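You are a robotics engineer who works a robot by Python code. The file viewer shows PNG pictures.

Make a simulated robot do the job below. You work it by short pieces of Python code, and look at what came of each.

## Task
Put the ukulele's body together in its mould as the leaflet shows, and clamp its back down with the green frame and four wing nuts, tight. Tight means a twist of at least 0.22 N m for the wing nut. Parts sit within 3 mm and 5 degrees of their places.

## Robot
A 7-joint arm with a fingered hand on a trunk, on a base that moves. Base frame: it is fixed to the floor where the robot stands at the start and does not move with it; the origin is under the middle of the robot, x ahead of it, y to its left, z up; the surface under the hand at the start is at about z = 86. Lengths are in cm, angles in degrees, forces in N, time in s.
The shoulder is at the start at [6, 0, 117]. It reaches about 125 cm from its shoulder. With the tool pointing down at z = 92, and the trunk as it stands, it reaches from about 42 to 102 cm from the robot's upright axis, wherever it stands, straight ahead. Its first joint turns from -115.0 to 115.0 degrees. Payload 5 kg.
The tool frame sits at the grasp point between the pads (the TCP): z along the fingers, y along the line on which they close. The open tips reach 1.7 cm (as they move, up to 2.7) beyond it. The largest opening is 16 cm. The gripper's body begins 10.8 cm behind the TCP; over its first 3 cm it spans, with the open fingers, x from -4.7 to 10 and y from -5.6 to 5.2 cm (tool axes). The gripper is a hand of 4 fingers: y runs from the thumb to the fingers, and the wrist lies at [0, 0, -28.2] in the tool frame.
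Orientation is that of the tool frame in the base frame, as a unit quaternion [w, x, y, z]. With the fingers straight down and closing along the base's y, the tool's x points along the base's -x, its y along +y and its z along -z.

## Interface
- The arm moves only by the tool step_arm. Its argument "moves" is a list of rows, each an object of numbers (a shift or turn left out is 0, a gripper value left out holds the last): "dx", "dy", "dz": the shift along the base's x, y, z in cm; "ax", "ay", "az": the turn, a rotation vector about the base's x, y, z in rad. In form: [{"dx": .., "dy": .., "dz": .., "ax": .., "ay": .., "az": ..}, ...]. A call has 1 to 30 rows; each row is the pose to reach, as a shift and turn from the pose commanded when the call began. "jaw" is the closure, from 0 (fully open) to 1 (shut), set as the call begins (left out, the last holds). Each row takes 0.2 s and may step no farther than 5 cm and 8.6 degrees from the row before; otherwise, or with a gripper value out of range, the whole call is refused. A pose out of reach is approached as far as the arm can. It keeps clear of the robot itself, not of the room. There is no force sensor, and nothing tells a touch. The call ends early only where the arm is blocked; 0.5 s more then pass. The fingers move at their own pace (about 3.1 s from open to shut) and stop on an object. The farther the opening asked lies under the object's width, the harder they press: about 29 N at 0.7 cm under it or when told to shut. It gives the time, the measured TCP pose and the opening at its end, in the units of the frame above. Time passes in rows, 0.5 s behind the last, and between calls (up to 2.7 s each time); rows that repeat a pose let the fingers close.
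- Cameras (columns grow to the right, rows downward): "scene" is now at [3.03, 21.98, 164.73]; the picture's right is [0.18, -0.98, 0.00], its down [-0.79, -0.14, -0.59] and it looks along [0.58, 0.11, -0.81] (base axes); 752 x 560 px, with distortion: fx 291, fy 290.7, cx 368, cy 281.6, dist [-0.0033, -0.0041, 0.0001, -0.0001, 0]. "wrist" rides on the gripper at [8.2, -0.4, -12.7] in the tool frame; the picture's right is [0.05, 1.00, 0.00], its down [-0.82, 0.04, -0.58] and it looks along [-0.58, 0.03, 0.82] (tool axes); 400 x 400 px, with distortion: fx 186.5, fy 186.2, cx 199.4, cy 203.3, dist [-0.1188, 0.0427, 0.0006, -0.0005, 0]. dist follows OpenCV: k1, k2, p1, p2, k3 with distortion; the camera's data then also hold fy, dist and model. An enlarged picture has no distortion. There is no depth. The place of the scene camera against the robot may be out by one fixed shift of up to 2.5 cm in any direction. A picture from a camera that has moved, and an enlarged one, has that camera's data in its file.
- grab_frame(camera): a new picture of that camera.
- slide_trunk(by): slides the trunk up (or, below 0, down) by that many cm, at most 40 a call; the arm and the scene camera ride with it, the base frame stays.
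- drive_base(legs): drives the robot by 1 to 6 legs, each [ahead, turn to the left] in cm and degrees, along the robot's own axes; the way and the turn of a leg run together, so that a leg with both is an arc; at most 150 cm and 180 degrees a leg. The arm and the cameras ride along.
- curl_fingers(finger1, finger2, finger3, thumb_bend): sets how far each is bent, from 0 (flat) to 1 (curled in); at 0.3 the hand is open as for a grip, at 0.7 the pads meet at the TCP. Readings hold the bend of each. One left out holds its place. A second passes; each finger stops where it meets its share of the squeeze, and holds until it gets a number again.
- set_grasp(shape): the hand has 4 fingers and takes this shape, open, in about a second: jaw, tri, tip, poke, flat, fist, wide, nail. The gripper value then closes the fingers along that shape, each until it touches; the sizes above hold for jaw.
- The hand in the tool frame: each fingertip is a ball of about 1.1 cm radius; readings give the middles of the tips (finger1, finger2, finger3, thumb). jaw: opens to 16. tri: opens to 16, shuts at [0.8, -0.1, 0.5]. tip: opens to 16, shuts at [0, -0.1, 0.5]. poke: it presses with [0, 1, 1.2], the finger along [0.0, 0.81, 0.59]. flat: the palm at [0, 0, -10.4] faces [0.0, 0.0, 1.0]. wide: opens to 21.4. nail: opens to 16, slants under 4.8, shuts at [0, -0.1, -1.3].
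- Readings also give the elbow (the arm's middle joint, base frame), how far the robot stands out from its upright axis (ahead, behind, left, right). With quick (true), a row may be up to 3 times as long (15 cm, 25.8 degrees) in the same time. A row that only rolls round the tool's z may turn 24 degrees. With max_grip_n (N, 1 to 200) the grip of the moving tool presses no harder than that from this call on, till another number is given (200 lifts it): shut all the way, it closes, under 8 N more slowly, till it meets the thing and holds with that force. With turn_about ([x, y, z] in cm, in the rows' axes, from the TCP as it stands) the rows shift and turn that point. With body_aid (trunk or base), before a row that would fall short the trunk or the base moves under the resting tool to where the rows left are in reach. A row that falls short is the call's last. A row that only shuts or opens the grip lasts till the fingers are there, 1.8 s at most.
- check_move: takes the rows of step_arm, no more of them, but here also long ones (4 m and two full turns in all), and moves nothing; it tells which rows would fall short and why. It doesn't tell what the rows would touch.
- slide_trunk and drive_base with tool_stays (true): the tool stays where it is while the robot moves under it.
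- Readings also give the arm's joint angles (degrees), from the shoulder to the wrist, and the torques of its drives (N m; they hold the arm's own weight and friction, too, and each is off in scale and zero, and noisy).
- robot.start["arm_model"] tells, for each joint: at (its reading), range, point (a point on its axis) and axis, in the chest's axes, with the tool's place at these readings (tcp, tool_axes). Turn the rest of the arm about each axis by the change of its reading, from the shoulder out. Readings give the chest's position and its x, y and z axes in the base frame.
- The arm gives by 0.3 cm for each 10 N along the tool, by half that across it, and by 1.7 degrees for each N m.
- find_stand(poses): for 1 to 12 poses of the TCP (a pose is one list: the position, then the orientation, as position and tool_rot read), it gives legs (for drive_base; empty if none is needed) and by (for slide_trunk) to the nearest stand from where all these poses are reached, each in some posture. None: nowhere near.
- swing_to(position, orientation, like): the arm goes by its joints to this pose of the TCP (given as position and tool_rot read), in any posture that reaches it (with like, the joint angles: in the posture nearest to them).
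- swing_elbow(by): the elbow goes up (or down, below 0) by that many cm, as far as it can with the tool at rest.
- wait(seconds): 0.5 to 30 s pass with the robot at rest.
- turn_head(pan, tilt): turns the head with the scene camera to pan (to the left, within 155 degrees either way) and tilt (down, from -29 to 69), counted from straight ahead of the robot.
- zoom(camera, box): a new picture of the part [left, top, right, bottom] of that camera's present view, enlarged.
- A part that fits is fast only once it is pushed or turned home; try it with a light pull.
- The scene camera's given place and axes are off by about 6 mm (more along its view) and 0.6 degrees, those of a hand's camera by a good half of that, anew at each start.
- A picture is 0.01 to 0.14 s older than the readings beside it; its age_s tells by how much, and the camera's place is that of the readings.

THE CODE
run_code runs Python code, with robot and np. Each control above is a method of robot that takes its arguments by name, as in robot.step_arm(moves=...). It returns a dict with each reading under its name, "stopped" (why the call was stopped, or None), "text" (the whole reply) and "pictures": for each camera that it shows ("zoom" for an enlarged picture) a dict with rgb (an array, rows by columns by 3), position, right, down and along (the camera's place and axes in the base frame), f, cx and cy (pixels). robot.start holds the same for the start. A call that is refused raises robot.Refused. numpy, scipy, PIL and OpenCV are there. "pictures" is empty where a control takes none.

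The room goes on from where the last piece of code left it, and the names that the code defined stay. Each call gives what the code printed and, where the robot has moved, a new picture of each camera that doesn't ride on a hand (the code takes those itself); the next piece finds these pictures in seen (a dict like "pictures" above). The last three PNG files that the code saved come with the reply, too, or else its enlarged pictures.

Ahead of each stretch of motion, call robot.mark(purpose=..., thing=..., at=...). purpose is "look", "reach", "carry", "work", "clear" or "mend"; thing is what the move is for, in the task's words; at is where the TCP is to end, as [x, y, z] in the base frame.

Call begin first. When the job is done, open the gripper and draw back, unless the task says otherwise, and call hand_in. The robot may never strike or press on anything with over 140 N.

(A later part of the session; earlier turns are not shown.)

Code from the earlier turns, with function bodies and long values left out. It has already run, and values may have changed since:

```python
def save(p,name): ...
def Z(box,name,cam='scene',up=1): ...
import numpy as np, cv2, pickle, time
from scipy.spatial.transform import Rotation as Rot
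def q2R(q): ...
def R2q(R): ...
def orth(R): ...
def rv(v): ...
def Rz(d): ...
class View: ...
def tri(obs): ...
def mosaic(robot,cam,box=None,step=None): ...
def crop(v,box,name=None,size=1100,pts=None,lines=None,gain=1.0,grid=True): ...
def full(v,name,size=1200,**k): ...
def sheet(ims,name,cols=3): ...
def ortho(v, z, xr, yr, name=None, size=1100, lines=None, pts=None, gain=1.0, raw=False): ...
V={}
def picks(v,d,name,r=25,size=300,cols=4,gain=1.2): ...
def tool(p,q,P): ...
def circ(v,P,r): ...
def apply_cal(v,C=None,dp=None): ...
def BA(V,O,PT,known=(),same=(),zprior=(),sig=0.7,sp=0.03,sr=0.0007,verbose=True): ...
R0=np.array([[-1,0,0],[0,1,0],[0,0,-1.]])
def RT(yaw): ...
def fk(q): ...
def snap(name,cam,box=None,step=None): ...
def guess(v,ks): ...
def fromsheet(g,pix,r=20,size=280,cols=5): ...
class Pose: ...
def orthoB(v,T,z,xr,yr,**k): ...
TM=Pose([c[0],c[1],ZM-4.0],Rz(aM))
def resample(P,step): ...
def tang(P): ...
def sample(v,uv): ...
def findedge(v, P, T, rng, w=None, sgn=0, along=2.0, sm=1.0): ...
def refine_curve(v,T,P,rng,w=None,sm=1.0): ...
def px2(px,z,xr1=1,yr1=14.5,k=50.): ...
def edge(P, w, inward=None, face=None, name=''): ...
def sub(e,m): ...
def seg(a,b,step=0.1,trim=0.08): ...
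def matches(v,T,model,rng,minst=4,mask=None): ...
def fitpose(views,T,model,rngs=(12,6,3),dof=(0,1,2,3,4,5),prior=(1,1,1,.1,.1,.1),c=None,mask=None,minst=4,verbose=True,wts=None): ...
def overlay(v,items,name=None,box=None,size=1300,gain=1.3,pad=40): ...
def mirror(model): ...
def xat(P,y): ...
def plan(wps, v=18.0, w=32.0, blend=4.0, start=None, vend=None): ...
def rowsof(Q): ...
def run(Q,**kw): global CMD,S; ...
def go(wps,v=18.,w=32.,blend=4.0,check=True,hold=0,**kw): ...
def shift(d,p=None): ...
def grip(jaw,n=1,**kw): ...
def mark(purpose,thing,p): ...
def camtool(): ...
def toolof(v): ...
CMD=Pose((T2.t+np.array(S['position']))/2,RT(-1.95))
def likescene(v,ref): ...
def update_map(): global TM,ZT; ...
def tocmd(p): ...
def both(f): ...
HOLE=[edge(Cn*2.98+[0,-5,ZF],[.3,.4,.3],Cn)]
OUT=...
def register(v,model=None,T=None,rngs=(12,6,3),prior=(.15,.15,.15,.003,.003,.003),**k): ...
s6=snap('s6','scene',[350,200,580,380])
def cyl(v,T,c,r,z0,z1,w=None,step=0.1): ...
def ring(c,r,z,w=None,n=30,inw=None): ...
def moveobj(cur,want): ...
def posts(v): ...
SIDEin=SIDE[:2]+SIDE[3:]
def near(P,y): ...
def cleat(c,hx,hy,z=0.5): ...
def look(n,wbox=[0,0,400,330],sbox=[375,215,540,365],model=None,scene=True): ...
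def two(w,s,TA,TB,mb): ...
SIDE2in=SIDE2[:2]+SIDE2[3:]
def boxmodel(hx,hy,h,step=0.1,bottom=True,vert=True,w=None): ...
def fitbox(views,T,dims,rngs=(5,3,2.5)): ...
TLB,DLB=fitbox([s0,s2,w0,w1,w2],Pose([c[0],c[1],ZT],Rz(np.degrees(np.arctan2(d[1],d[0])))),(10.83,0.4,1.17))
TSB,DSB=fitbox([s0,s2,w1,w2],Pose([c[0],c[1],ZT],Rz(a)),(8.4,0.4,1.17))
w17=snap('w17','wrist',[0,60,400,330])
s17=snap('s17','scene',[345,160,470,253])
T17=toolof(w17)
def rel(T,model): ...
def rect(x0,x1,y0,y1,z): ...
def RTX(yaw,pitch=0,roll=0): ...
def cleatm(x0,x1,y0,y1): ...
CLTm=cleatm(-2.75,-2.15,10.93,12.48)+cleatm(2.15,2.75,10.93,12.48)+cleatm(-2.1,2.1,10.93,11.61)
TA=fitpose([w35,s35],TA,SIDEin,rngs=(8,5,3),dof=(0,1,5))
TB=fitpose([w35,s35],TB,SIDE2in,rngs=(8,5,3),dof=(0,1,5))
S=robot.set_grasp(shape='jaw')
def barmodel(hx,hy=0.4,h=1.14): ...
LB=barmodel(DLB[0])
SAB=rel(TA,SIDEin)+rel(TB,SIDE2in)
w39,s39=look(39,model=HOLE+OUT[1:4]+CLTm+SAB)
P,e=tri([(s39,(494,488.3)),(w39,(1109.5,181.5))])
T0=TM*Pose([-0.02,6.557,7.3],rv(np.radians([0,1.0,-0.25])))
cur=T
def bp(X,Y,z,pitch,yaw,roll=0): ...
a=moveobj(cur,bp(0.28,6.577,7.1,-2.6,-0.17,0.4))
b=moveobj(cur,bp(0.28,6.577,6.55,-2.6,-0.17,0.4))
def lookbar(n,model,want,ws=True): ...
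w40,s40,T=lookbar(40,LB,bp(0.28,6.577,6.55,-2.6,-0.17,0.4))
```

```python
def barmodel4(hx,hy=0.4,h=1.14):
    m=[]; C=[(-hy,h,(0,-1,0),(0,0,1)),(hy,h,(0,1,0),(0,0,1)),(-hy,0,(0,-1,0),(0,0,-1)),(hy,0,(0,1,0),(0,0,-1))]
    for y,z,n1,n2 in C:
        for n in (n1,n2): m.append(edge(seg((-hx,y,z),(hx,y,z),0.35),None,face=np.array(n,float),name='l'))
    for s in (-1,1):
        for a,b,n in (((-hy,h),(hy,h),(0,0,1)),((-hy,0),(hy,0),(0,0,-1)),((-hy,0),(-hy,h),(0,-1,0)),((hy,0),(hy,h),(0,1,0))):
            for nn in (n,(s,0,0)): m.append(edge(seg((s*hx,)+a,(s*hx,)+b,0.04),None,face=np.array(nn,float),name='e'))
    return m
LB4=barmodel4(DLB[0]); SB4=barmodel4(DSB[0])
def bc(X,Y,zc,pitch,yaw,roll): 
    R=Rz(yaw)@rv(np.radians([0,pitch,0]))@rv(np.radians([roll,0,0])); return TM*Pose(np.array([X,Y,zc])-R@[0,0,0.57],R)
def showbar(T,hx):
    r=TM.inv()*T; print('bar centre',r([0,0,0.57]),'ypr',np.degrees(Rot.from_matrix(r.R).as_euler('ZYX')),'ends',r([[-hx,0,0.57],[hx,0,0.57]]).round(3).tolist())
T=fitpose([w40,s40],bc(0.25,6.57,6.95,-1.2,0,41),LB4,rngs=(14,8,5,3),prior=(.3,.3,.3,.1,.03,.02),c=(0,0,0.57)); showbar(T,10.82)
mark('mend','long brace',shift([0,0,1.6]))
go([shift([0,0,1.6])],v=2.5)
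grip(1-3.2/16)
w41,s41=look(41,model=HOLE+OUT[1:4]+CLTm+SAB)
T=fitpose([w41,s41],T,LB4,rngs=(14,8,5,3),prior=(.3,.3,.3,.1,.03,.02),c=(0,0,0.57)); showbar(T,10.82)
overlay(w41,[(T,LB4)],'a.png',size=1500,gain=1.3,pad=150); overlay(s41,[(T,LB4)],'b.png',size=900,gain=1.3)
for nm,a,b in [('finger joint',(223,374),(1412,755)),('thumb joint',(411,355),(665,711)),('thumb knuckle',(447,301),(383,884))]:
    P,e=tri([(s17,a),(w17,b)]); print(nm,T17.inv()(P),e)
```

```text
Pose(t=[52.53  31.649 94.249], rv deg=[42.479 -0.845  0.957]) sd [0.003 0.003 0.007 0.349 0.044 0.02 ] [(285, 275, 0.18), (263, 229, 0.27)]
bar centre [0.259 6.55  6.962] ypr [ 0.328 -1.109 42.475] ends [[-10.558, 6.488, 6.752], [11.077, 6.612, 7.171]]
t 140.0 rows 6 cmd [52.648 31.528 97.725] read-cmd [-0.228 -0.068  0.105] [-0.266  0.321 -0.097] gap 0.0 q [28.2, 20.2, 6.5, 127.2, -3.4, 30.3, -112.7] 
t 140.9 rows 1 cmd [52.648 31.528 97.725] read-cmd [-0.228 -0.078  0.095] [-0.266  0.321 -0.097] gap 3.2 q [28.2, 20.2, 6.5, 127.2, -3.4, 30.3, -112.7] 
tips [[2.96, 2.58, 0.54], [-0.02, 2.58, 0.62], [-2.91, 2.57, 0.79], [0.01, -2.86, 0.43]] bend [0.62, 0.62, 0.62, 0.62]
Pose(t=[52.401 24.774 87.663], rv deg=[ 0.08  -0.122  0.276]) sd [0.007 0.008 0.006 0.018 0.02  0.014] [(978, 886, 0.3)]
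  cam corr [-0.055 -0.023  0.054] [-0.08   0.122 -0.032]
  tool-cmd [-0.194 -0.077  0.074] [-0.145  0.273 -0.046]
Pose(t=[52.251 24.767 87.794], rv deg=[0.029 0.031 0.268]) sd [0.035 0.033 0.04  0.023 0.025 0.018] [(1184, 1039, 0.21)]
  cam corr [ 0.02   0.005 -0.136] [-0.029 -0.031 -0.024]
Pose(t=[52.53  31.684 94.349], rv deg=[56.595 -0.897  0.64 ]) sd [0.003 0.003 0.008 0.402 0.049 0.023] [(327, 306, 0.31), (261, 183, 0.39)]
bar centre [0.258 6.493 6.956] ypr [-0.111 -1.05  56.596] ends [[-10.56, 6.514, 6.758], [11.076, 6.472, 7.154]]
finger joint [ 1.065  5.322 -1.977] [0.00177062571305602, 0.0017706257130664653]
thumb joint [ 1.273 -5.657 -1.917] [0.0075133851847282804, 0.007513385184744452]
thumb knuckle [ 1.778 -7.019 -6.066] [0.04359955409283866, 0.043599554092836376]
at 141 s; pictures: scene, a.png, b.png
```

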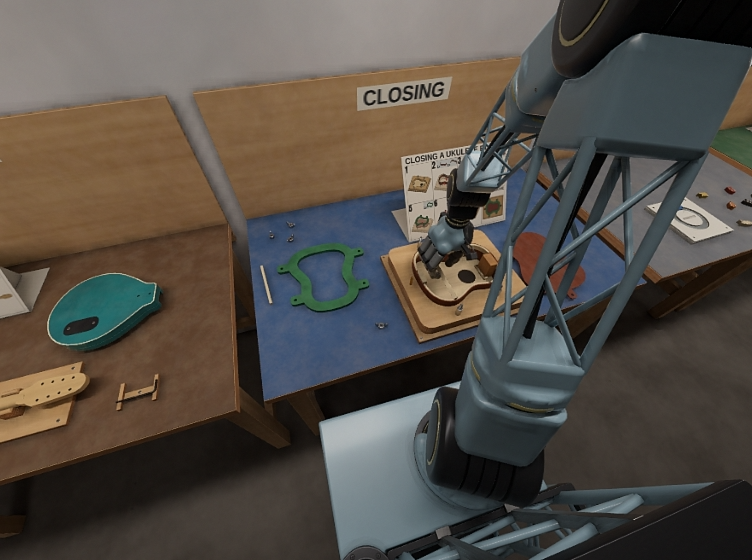

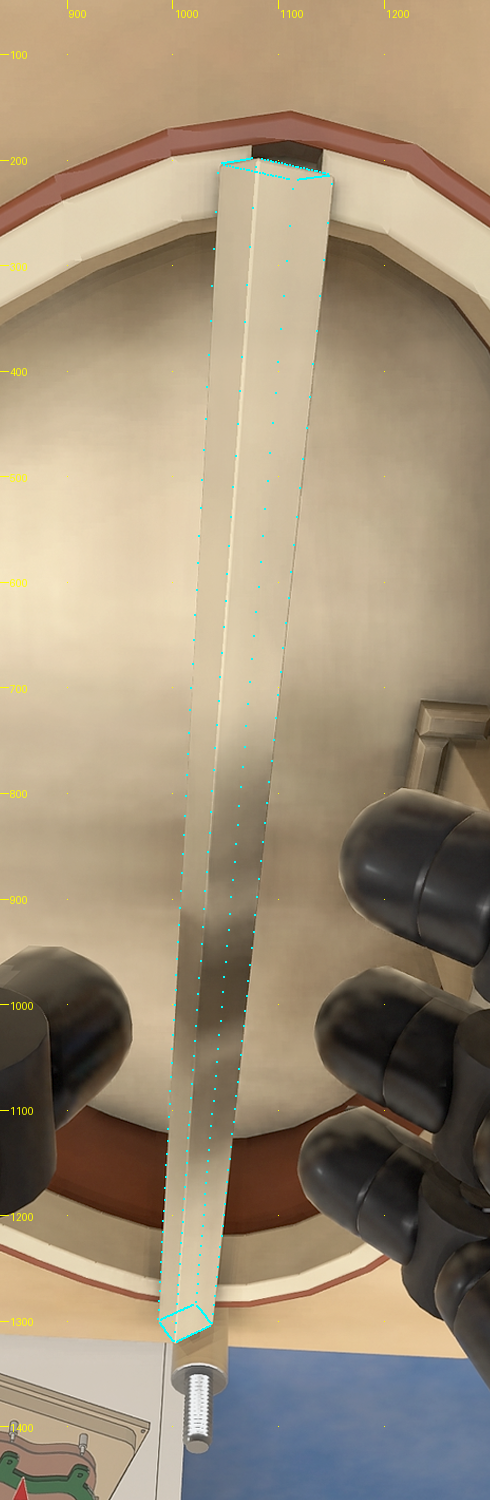

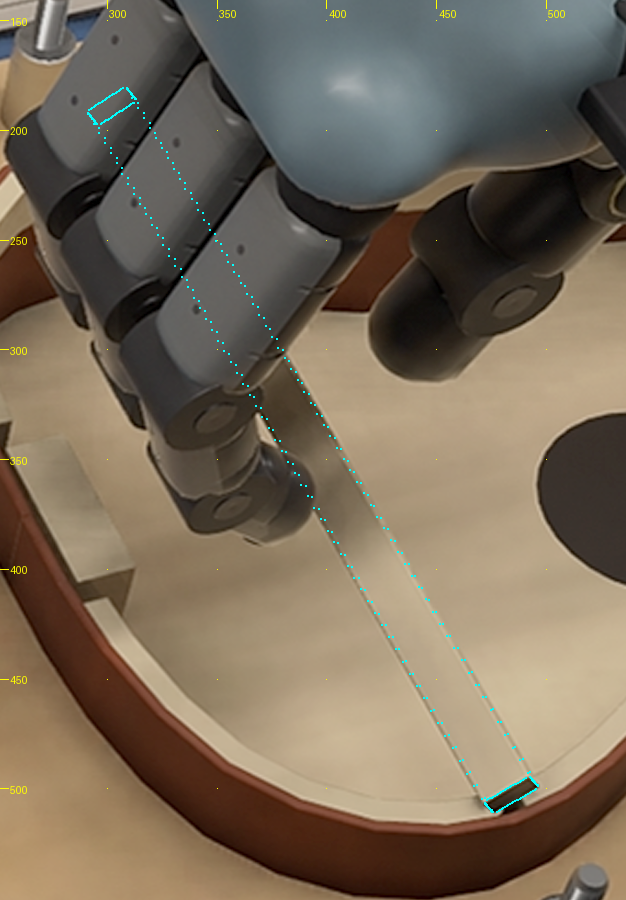

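```python
import inspect
w,s=look(42,model=HOLE+OUT[1:4]+CLTm+SAB)
print({k:S[k] for k in S if k not in('pictures','text')})
T0=T
T=fitpose([w,s],T,LB4,rngs=(6,3),prior=(.3,.3,.3,.01,.03,.02)); showbar(T,10.82)
full(w,'a.png',size=1300); full(s,'b.png',size=1300)
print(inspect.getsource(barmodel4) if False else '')
print(w.__dict__.keys())
```

```text
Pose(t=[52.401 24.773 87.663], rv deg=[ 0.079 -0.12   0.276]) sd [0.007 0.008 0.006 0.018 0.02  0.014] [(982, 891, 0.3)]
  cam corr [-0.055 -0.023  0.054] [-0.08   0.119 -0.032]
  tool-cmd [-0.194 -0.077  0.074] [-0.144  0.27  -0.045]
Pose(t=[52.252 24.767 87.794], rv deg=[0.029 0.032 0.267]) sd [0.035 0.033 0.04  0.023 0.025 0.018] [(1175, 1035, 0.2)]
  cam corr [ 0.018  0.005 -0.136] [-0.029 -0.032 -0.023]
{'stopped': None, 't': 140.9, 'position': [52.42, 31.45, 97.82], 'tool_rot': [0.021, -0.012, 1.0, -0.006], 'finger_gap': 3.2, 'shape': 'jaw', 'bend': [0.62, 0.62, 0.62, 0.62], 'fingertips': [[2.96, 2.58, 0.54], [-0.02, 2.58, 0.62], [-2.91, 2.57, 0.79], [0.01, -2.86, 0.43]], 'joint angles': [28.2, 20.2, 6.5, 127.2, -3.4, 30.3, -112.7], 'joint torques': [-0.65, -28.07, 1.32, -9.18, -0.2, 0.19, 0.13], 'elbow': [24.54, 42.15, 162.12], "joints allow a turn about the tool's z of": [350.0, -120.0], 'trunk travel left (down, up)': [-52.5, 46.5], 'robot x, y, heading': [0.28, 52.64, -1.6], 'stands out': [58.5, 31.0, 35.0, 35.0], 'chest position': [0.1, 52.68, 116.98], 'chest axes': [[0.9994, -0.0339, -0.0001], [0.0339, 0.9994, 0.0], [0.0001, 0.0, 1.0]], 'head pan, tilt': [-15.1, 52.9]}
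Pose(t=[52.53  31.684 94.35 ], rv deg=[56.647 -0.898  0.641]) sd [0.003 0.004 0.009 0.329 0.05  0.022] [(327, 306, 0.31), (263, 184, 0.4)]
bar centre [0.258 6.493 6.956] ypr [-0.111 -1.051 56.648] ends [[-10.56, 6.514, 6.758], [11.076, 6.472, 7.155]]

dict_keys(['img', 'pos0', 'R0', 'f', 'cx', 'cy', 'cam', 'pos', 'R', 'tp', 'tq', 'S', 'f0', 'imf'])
at 141 s; pictures: a.png, b.png
```

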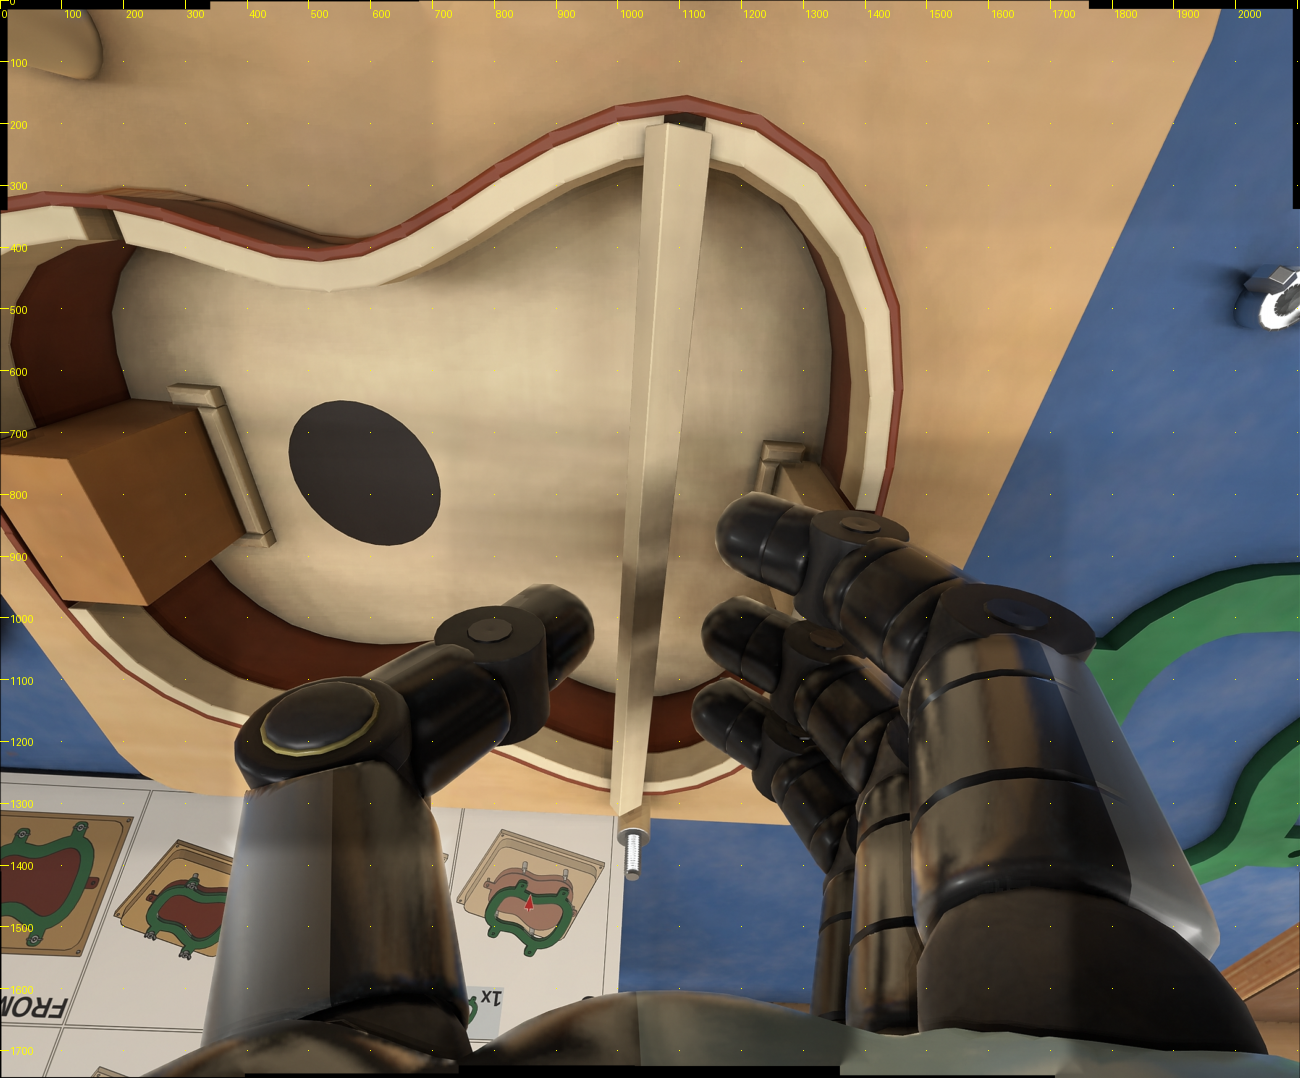

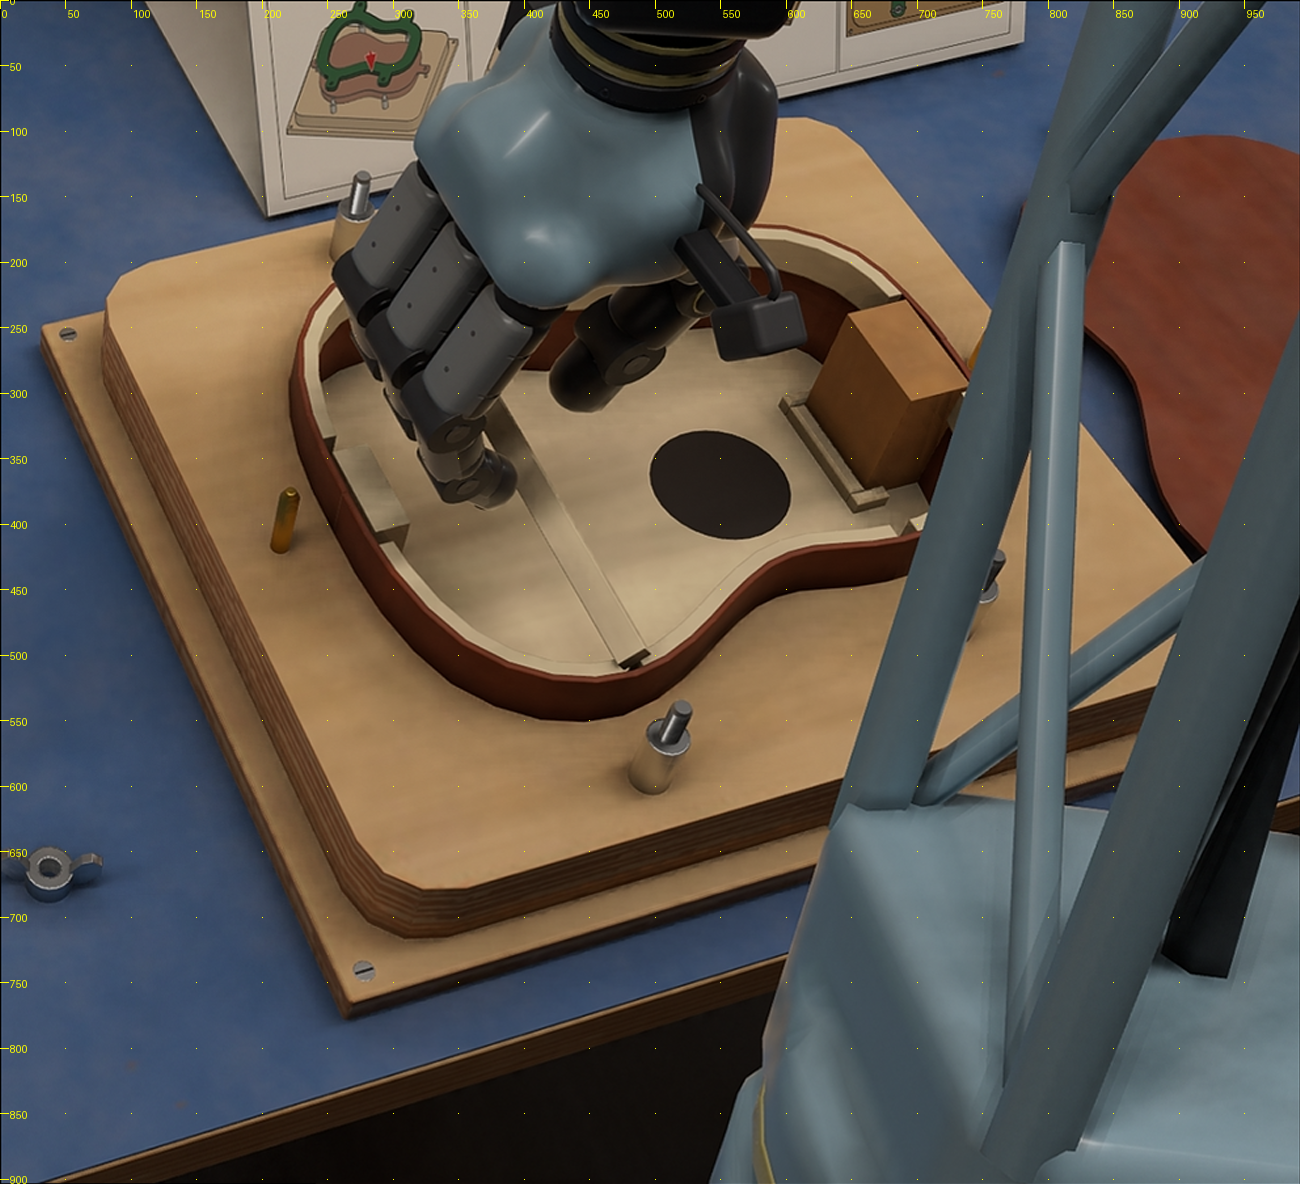

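```python
def Qof(ps): return np.array([np.r_[p.t-CMD.t,Rot.from_matrix(p.R@CMD.R.T).as_rotvec()] for p in ps])
print(plan([shift([0,0,1])],5,10,1), Qof([shift([0,0,1])]))
OFF=np.array([-0.19,-0.06,0.07])
def handon(T,dl=0,depth=0.52,x=0,zc=0.57):
    R=T.R@rv(np.radians([dl,0,0]))@R0
    return Pose(T([x,0,zc])-R@[0,-0.1,depth],R)
G=handon(T,-0.6)
cur=Pose(CMD.t+OFF,CMD.R); print('brace centre in tool now',cur.inv()(T([0,0,0.57])))
ps=[]
for u in np.linspace(0,1,13)[1:]:
    a=u*u*(3-2*u)
    R=Rot.from_rotvec(Rot.from_matrix(G.R@cur.R.T).as_rotvec()*(0.5*a+0.5*u)).as_matrix()@cur.R
    c0=cur.inv()(T([0,0,0.57])); c=c0+(np.array([0,-0.1,0.52])-c0)*a
    ps.append(tocmd(Pose(T([0,0,0.57])-R@c,R)))
Q=Qof(ps); print(np.round(Q,2))
print(robot.check_move(moves=rowsof(Q))['text'])
for nm,p in dict(thumbball=[0,-2.86,.43],thumbj=[0,-4.4,-1.3],knuck=[0,-7.8,-5],base=[0,-5.6,-11],cam=[8.2,-.4,-12.7],fball=[3,2.58,.6]).items(): print(nm,(TM.inv()*G)(p).round(1))
```

```text
[array([0., 0., 1., 0., 0., 0.])] [[0. 0. 1. 0. 0. 0.]]
brace centre in tool now [ 0.088 -0.237  3.133]
[[ 0.01 -0.16 -0.04  0.05  0.    0.  ]
 [ 0.02 -0.36 -0.18  0.12  0.    0.  ]
 [ 0.03 -0.57 -0.42  0.2   0.01  0.  ]
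 [ 0.04 -0.76 -0.72  0.29  0.01  0.  ]
 [ 0.05 -0.89 -1.07  0.39  0.02  0.  ]
 [ 0.06 -0.96 -1.44  0.49  0.02  0.01]
 [ 0.06 -0.97 -1.8   0.59  0.02  0.01]
 [ 0.06 -0.91 -2.12  0.69  0.03  0.01]
 [ 0.06 -0.83 -2.39  0.79  0.03  0.01]
 [ 0.06 -0.73 -2.58  0.87  0.04  0.01]
 [ 0.06 -0.66 -2.71  0.93  0.04  0.01]
 [ 0.06 -0.64 -2.76  0.99  0.04  0.01]]
every row is in reach
fingertips at the last pose, as now bent (base frame): [[49.6, 32.8, 96.8], [52.6, 32.8, 96.8], [55.6, 32.9, 96.8], [52.6, 29.6, 92.5]]
thumbball [0.3 4.9 4.7]
thumbj [0.3 2.6 4.4]
knuck [ 0.3 -2.4  3.7]
base [ 0.2 -6.1  8.8]
cam [-8.1 -4.6 13.9]
fball [-2.8  8.1  9.1]
at 141 s; pictures: scene
```

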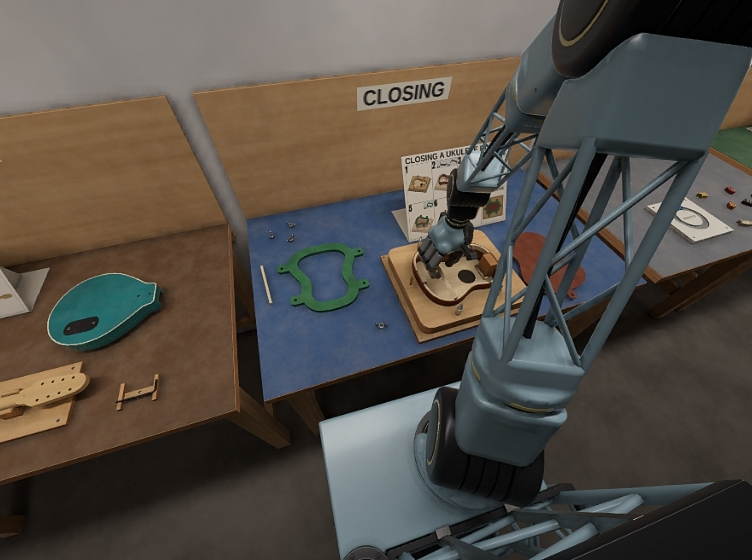

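```python
ps=[]
for u in np.linspace(0,1,15)[1:]:
    a=u*u*(3-2*u)
    R=Rot.from_rotvec(Rot.from_matrix(G.R@cur.R.T).as_rotvec()*(0.7*a+0.3*u)).as_matrix()@cur.R
    c0=cur.inv()(T([0,0,0.57])); c=c0+(np.array([0,-0.1,0.52])-c0)*a
    ps.append(tocmd(Pose(T([0,0,0.57])-R@c,R)))
mark('mend','long brace',ps[-1])
run(Qof(ps))
w=snap('w43','wrist',[0,0,400,330])
t=toolof(w); print(t, CMD)
tt=Pose(CMD.t+OFF,CMD.R); C=Pose((t.t+2*tt.t)/3,Rot.from_matrix([t.R,tt.R]).mean().as_matrix())*camtool(); w.pos=C.t; w.R=C.R.T
overlay(w,[(T,LB4),(TM,HOLE+OUT[1:4]+CLTm+SAB)],'a.png',box=[0,0,2100,1740])
```

```text
t 144.2 rows 14 cmd [52.709 30.893 94.966] read-cmd [-0.089  0.017  0.094] [-0.257  0.067  0.25 ] gap 3.26 q [60.1, 47.9, 23.7, 106.0, 24.4, 70.1, -147.4] 
Pose(t=[52.629 30.771 95.091], rv deg=[ -1.067 158.333  84.002]) Pose(t=[52.709 30.893 94.966], rv deg=[ -0.955 158.128  84.165])
at 144 s; pictures: scene, a.png
```

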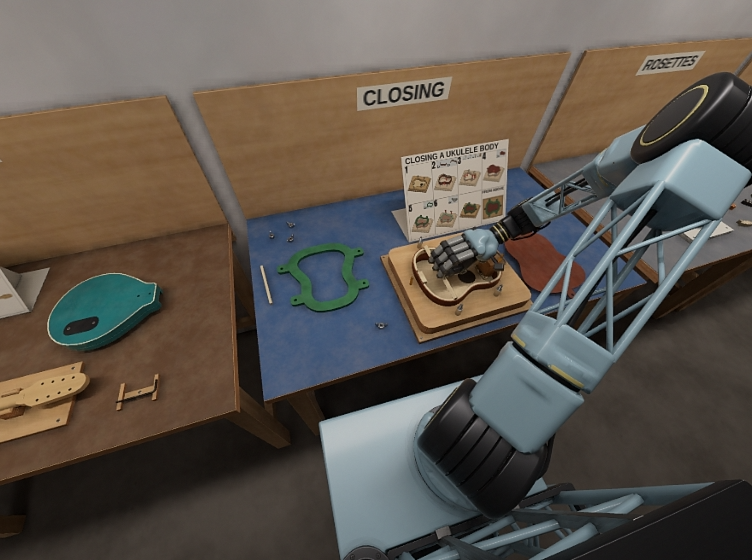

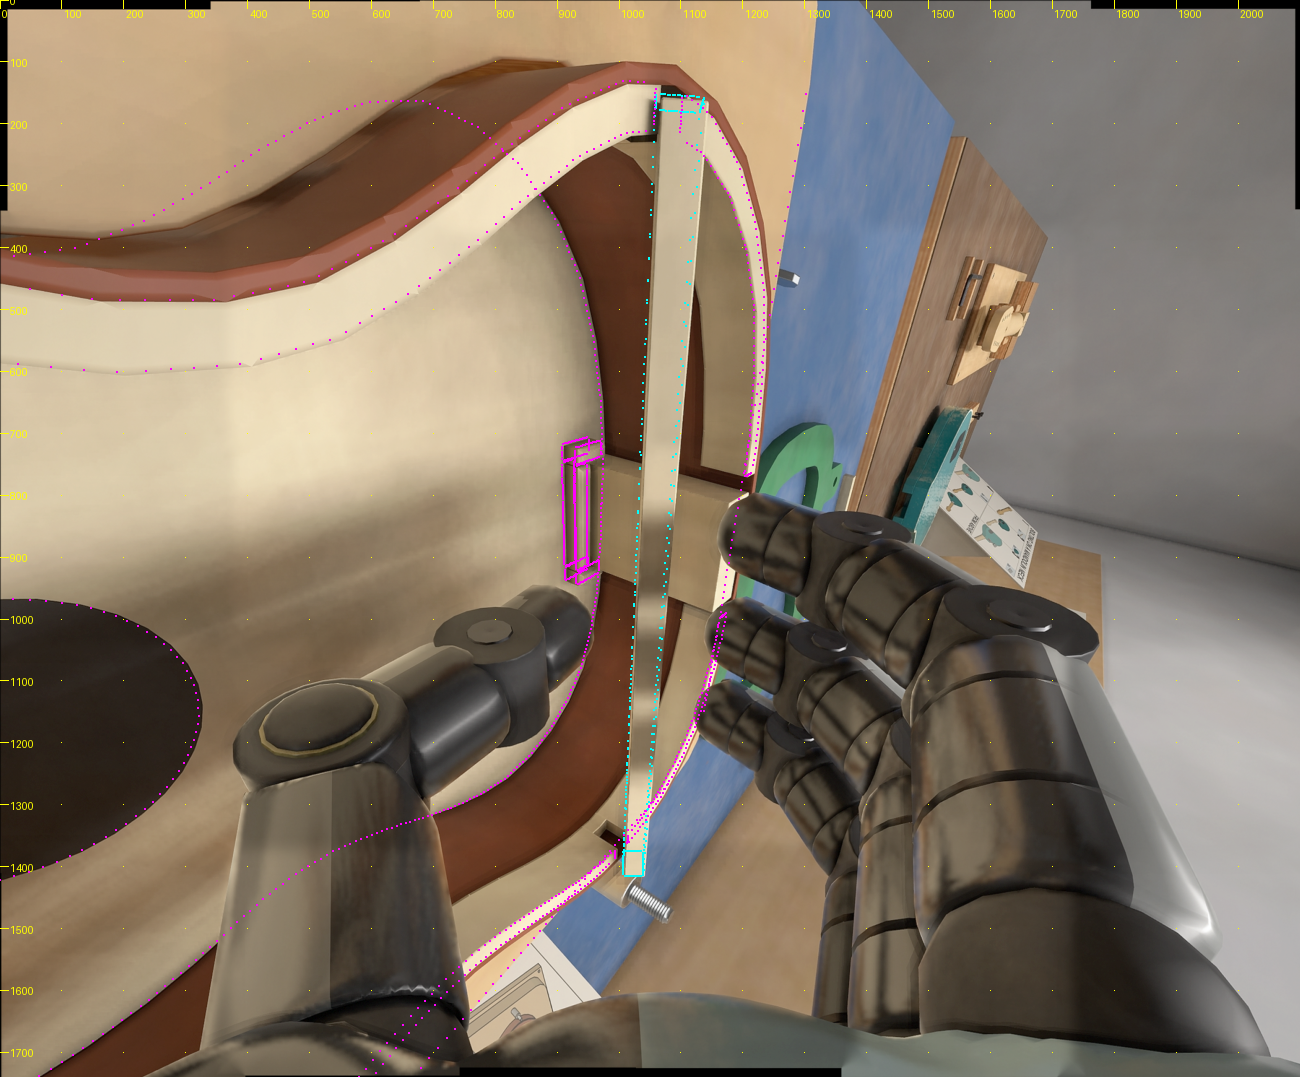

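```python
register(w,HOLE+CLTm+SAB,rngs=(10,5,3),prior=(.1,.1,.1,.002,.002,.002))
T1=fitpose([w,V['w42'],V['s42']],T,LB4,rngs=(8,4,3),prior=(.3,.3,.3,.01,.03,.02)); showbar(T1,10.82)
H=toolof(w); print('brace centre in tool',H.inv()(T1([0,0,0.57])), np.degrees(Rot.from_matrix((H.R@R0.T).T@T1.R).as_rotvec()))
print(S['fingertips'])
```

```text
Pose(t=[52.31  24.787 87.725], rv deg=[ 0.12  -0.002  0.188]) sd [0.004 0.007 0.007 0.023 0.016 0.018] [(807, 671, 0.26)]
  cam corr [-0.01  -0.052 -0.007] [-0.12   0.002  0.056]
  tool-cmd [-0.174 -0.138  0.057] [-0.197  0.032  0.112]
Pose(t=[52.532 31.684 94.358], rv deg=[56.622 -0.89   0.627]) sd [0.002 0.004 0.006 0.324 0.032 0.02 ] [(153, 109, 0.36), (327, 307, 0.32), (261, 185, 0.44)]
bar centre [0.26  6.493 6.964] ypr [-0.119 -1.037 56.622] ends [[-10.558, 6.516, 6.768], [11.078, 6.471, 7.16]]
brace centre in tool [ 0.012 -0.037  0.573] [ 0.77  -0.112 -0.053]
[[2.97, 2.74, 0.65], [-0.02, 2.58, 0.62], [-2.91, 2.57, 0.79], [0.01, -2.86, 0.43]]
at 144 s; pictures: none, as the robot has not moved
```

```python
grip(1.0,8,max_grip_n=7)
w=snap('w44','wrist',[0,0,400,330]); w.pos=V['w43'].pos.copy(); w.R=V['w43'].R.copy()
register(w,HOLE+CLTm+SAB,rngs=(10,5,3),prior=(.1,.1,.1,.002,.002,.002))
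s=snap('s44','scene',[375,215,540,365]); likescene(s,s6); register(s,HOLE+OUT+CLTm+SAB+posts(s),rngs=(6,4,3),prior=(.1,.1,.1,.001,.001,.001))
T2=fitpose([w,s],T1,LB4,rngs=(10,6,3),prior=(.3,.3,.3,.01,.03,.02)); showbar(T2,10.82)
H=toolof(w); print('brace centre in tool',H.inv()(T2([0,0,0.57])), np.degrees(Rot.from_matrix((H.R@R0.T).T@T2.R).as_rotvec()))
overlay(w,[(T2,LB4)],'a.png',box=[500,0,1600,1600]); overlay(s,[(T2,LB4)],'b.png',box=[200,150,700,600],size=900)
```

```text
t 146.9 rows 8 cmd [52.709 30.893 94.966] read-cmd [-0.079  0.037  0.124] [-0.101 -0.034  0.198] gap 0.58 q [60.2, 47.9, 23.7, 106.0, 24.4, 70.1, -147.5] 
tips [[3.0, 1.25, 0.52], [0.01, 1.21, 0.61], [-2.99, 1.18, 0.65], [0.08, -1.46, 0.32]] bend [0.69, 0.69, 0.69, 0.68]
Pose(t=[52.295 24.693 87.663], rv deg=[ 0.05  -0.036  0.309]) sd [0.004 0.007 0.007 0.024 0.017 0.018] [(748, 597, 0.34)]
  cam corr [0.002 0.043 0.054] [-0.05   0.036 -0.065]
  tool-cmd [-0.163 -0.111  0.096] [-0.247  0.068  0.047]
Pose(t=[52.235 24.779 87.819], rv deg=[0.039 0.054 0.276]) sd [0.032 0.035 0.038 0.024 0.023 0.017] [(1439, 1244, 0.25)]
  cam corr [ 0.012  0.014 -0.187] [-0.039 -0.054 -0.032]
Pose(t=[52.531 31.628 94.374], rv deg=[55.97  -1.008  0.355]) sd [0.005 0.008 0.009 0.51  0.033 0.036] [(138, 118, 0.3), (307, 232, 0.58)]
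bar centre [0.257 6.44  6.986] ypr [-0.397 -1.015 55.973] ends [[-10.561, 6.515, 6.794], [11.075, 6.365, 7.177]]
brace centre in tool [ 0.026 -0.096  0.517] [ 0.166 -0.297 -0.162]
at 147 s; pictures: scene, a.png, b.png
```

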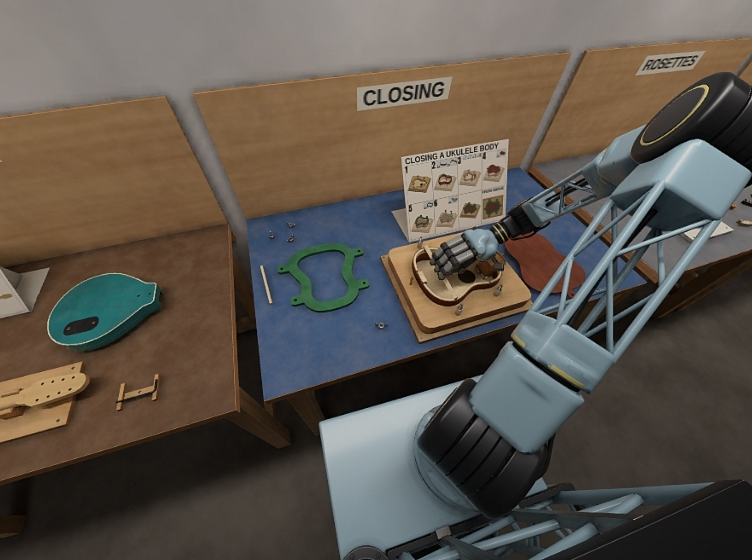

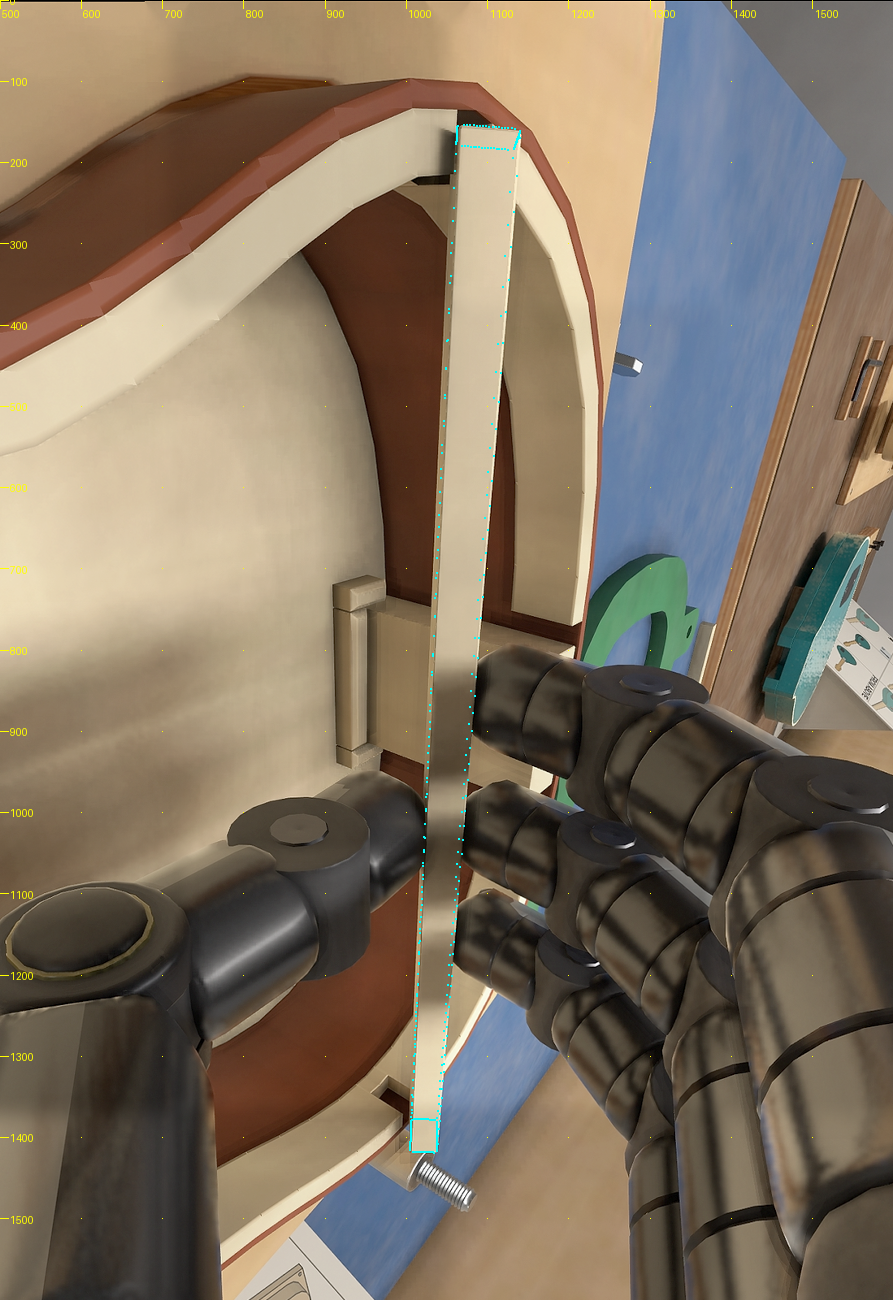

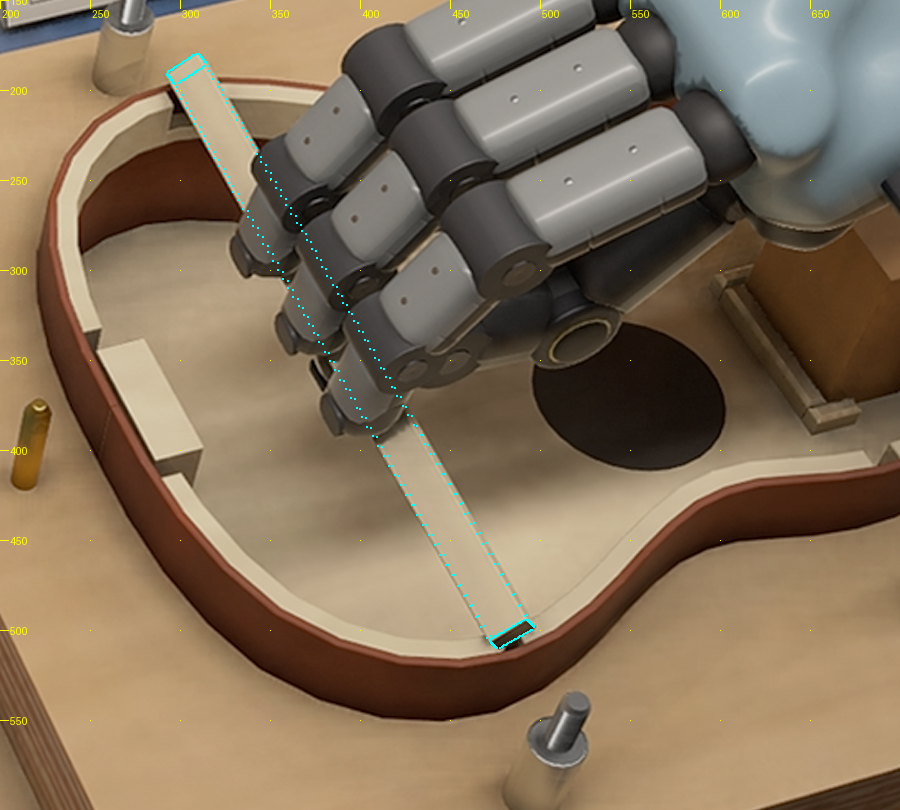

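```python
want=bc(0.28,6.577,7.75,-2.6,-0.17,0)
HB=T2.inv()*CMD   # commanded hand in brace frame
c0=T2([0,0,0.57]); c1=want([0,0,0.57]); rvv=Rot.from_matrix(want.R@T2.R.T).as_rotvec()
ps=[]
for u in np.linspace(0,1,15)[1:]:
    a=np.clip((u-0.12)/0.88,0,1); a=0.7*a*a*(3-2*a)+0.3*a
    R=rv(rvv*a)@T2.R; c=c0+(c1-c0)*u; c[2]=c0[2]+(c1[2]-c0[2])*min(1,u*3.5)+0.5*np.sin(np.pi*u)
    ps.append(Pose(c-R@[0,0,0.57],R)*HB)
mark('carry','long brace',ps[-1]); run(Qof(ps))
def lookb(n,model,T,hx):
    w,s=look(n,model=HOLE+OUT[1:4]+CLTm+SAB)
    T=fitpose([w,s],T,model,rngs=(10,6,3),prior=(.3,.3,.3,.06,.03,.02)); showbar(T,hx)
    H=toolof(w); print('brace centre in tool',H.inv()(T([0,0,0.57])), np.degrees(Rot.from_matrix((H.R@R0.T).T@T.R).as_rotvec()))
    un,uf=s.proj(T([-hx,0,0.5])),w.proj(T([hx,0,0.5])); uw=w.proj(T([-hx+0.5,0,0.5]))
    sheet([overlay(s,[(T,model),(TA,SIDEin)],box=[un[0]-60,un[1]-70,un[0]+60,un[1]+50],size=500),overlay(w,[(T,model),(TA,SIDEin)],box=[uw[0]-100,uw[1]-100,uw[0]+100,uw[1]+100],size=500),overlay(w,[(T,model),(TB,SIDE2in)],box=[uf[0]-70,uf[1]-70,uf[0]+70,uf[1]+70],size=500)],'a.png',3)
    return w,s,T
w,s,T=lookb(45,LB4,want,10.82); print(S['fingertips'])
```

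```text
t 150.1 rows 14 cmd [52.72  31.37  95.834] read-cmd [-0.09  -0.08   0.056] [ 0.036 -0.023  0.079] gap 0.59 q [28.8, 22.4, 6.6, 127.3, -2.6, 28.3, -112.8] 
Pose(t=[52.29  24.704 87.763], rv deg=[-0.041  0.123  0.307]) sd [0.006 0.007 0.005 0.017 0.02  0.015] [(989, 797, 0.34)]
  cam corr [-0.033  0.005 -0.071] [ 0.041 -0.123 -0.063]
  tool-cmd [-0.179 -0.013  0.001] [ 0.07  -0.172 -0.036]
Pose(t=[52.247 24.756 87.831], rv deg=[0.052 0.037 0.272]) sd [0.036 0.034 0.042 0.024 0.026 0.02 ] [(1172, 998, 0.24)]
  cam corr [ 0.019  0.052 -0.196] [-0.052 -0.037 -0.028]
Pose(t=[52.568 31.118 94.758], rv deg=[-3.326 -2.651 -0.506]) sd [0.003 0.006 0.008 0.287 0.053 0.031] [(223, 204, 0.28), (267, 215, 0.42)]
bar centre [0.275 6.436 7.619] ypr [-0.673 -2.664 -3.316] ends [[-10.533, 6.563, 7.116], [11.082, 6.309, 8.122]]
brace centre in tool [ 0.022 -0.206  0.507] [-3.487 -0.091 -0.656]
[[3.0, 1.25, 0.52], [0.08, 1.16, 0.57], [-3.02, 1.09, 0.59], [0.06, -1.59, 0.44]]
at 150 s; pictures: scene, a.png
```

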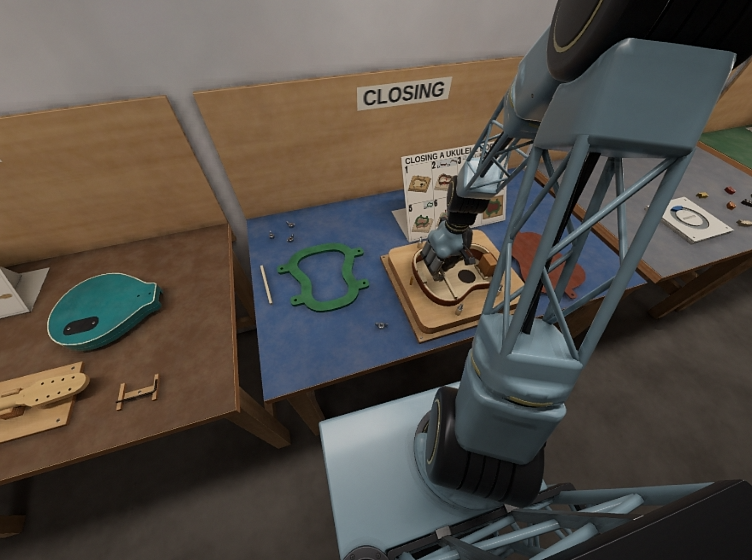

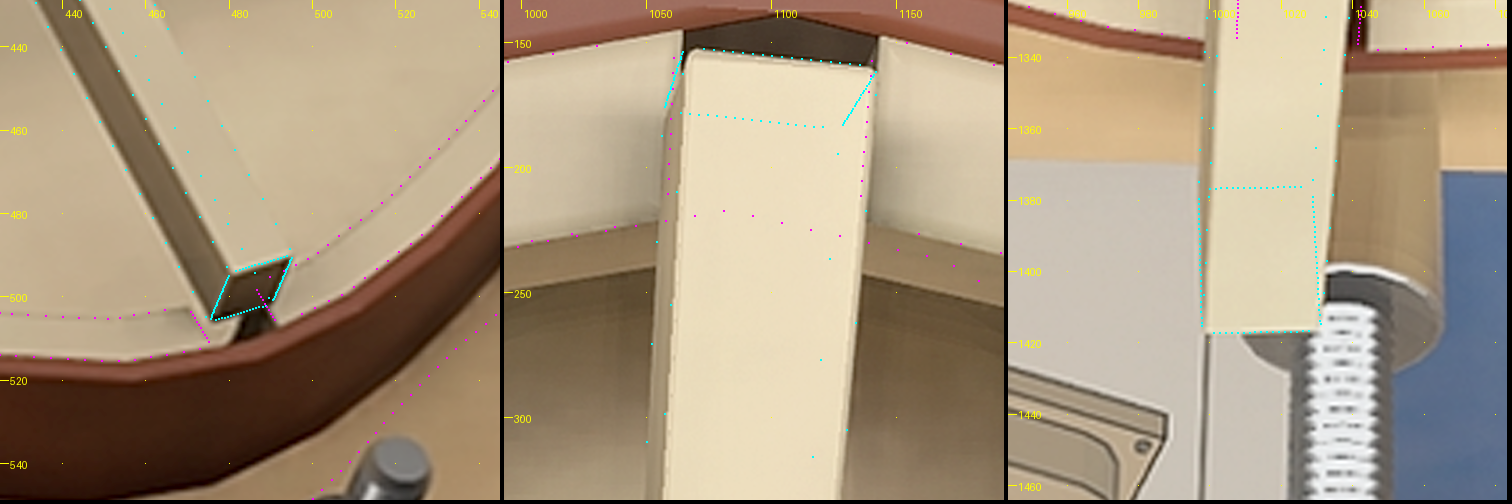

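```python
want=bc(0.28,6.577,7.72,-2.6,-0.17,0)
go([moveobj(T,want)],v=2,w=10,max_grip_n=12,hold=1)
w,s,T=lookb(46,LB4,want,10.82); print(S['fingertips'])
```

```text
t 151.1 rows 4 cmd [52.723 31.483 95.946] read-cmd [-0.123 -0.013  0.014] [-0.081  0.155  0.069] gap 0.51 q [32.6, 23.0, 9.4, 126.3, 0.7, 30.5, -117.3] 
Pose(t=[52.303 24.701 87.745], rv deg=[ 0.096 -0.015  0.317]) sd [0.007 0.008 0.006 0.018 0.022 0.015] [(978, 767, 0.35)]
  cam corr [ 0.004  0.059 -0.045] [-0.096  0.015 -0.073]
  tool-cmd [-0.211 -0.035  0.011] [-0.147  0.054 -0.108]
Pose(t=[52.235 24.762 87.836], rv deg=[0.048 0.048 0.268]) sd [0.035 0.034 0.041 0.024 0.026 0.017] [(1249, 1093, 0.25)]
  cam corr [ 0.014  0.037 -0.207] [-0.048 -0.048 -0.024]
Pose(t=[52.534 31.294 94.867], rv deg=[-1.715 -2.336  0.144]) sd [0.003 0.005 0.008 0.249 0.051 0.023] [(301, 241, 0.24), (285, 246, 0.31)]
bar centre [0.244 6.596 7.729] ypr [-0.065 -2.333 -1.718] ends [[-10.567, 6.608, 7.289], [11.055, 6.584, 8.17]]
brace centre in tool [ 0.024 -0.166  0.512] [-4.98  -0.037 -0.5  ]
[[3.0, 1.25, 0.52], [0.02, 1.27, 0.62], [-3.02, 1.09, 0.59], [-0.06, -1.45, 0.26]]
at 151 s; pictures: scene, a.png
```

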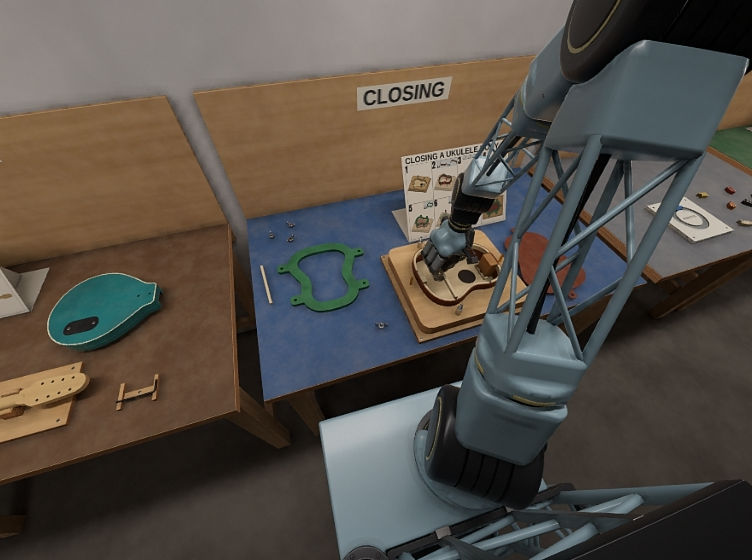

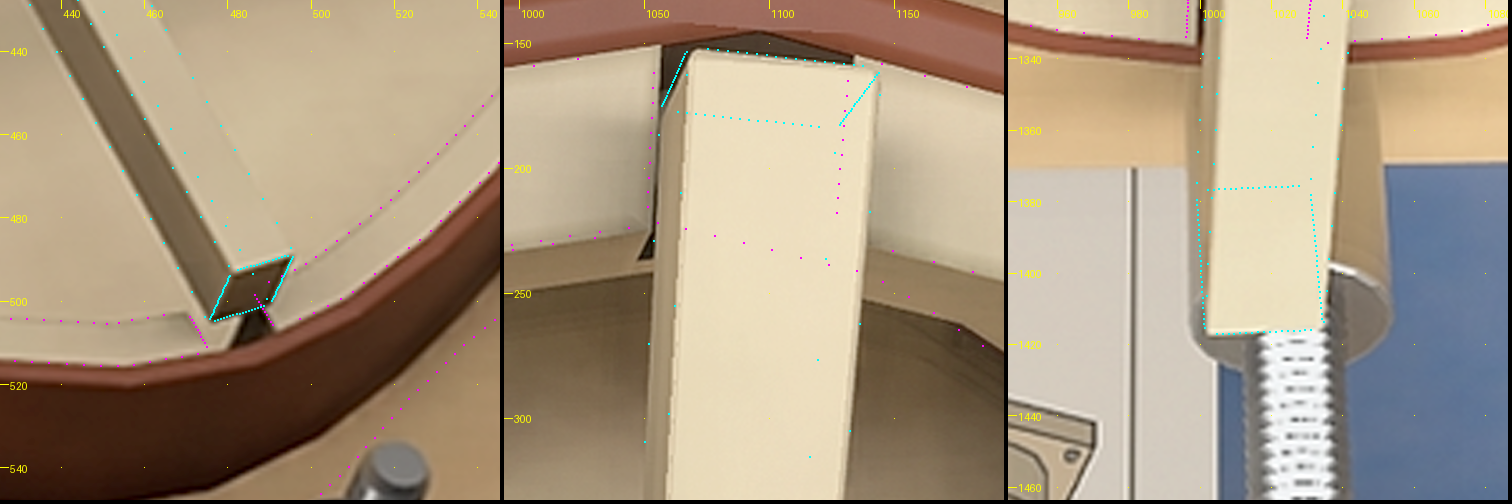

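```python
want=bc(0.22,6.585,7.05,-2.6,-0.15,0)
mark('carry','long brace',moveobj(T,want))
go([moveobj(T,want)],v=1.5,w=6)
w,s,T=lookb(47,LB4,want,10.82); print(S['fingertips'])
```

```text
t 152.2 rows 4 cmd [52.696 31.456 95.273] read-cmd [-0.056 -0.046  0.007] [-0.189 -0.14  -0.021] gap 0.51 q [34.8, 23.9, 10.9, 126.1, 2.5, 30.2, -119.8] 
Pose(t=[52.265 24.734 87.717], rv deg=[0.109 0.081 0.305]) sd [0.007 0.008 0.006 0.018 0.023 0.015] [(910, 738, 0.36)]
  cam corr [ 0.007  0.028 -0.032] [-0.109 -0.081 -0.061]
  tool-cmd [-0.156 -0.08   0.046] [-0.225 -0.106 -0.114]
Pose(t=[52.235 24.812 87.86 ], rv deg=[0.033 0.057 0.284]) sd [0.035 0.033 0.04  0.023 0.026 0.017] [(1315, 1160, 0.26)]
  cam corr [ 0.014 -0.021 -0.227] [-0.033 -0.057 -0.04 ]
Pose(t=[52.566 31.246 94.22 ], rv deg=[-0.492 -2.842 -0.01 ]) sd [0.004 0.006 0.008 0.318 0.05  0.024] [(293, 251, 0.37), (290, 242, 0.3)]
bar centre [0.271 6.536 7.083] ypr [-0.241 -2.842 -0.492] ends [[-10.535, 6.581, 6.546], [11.078, 6.49, 7.619]]
brace centre in tool [ 0.028 -0.17   0.516] [-5.398 -0.116 -0.585]
[[3.0, 1.25, 0.52], [0.02, 1.27, 0.62], [-3.02, 1.09, 0.59], [-0.06, -1.45, 0.26]]
at 152 s; pictures: scene, a.png
```

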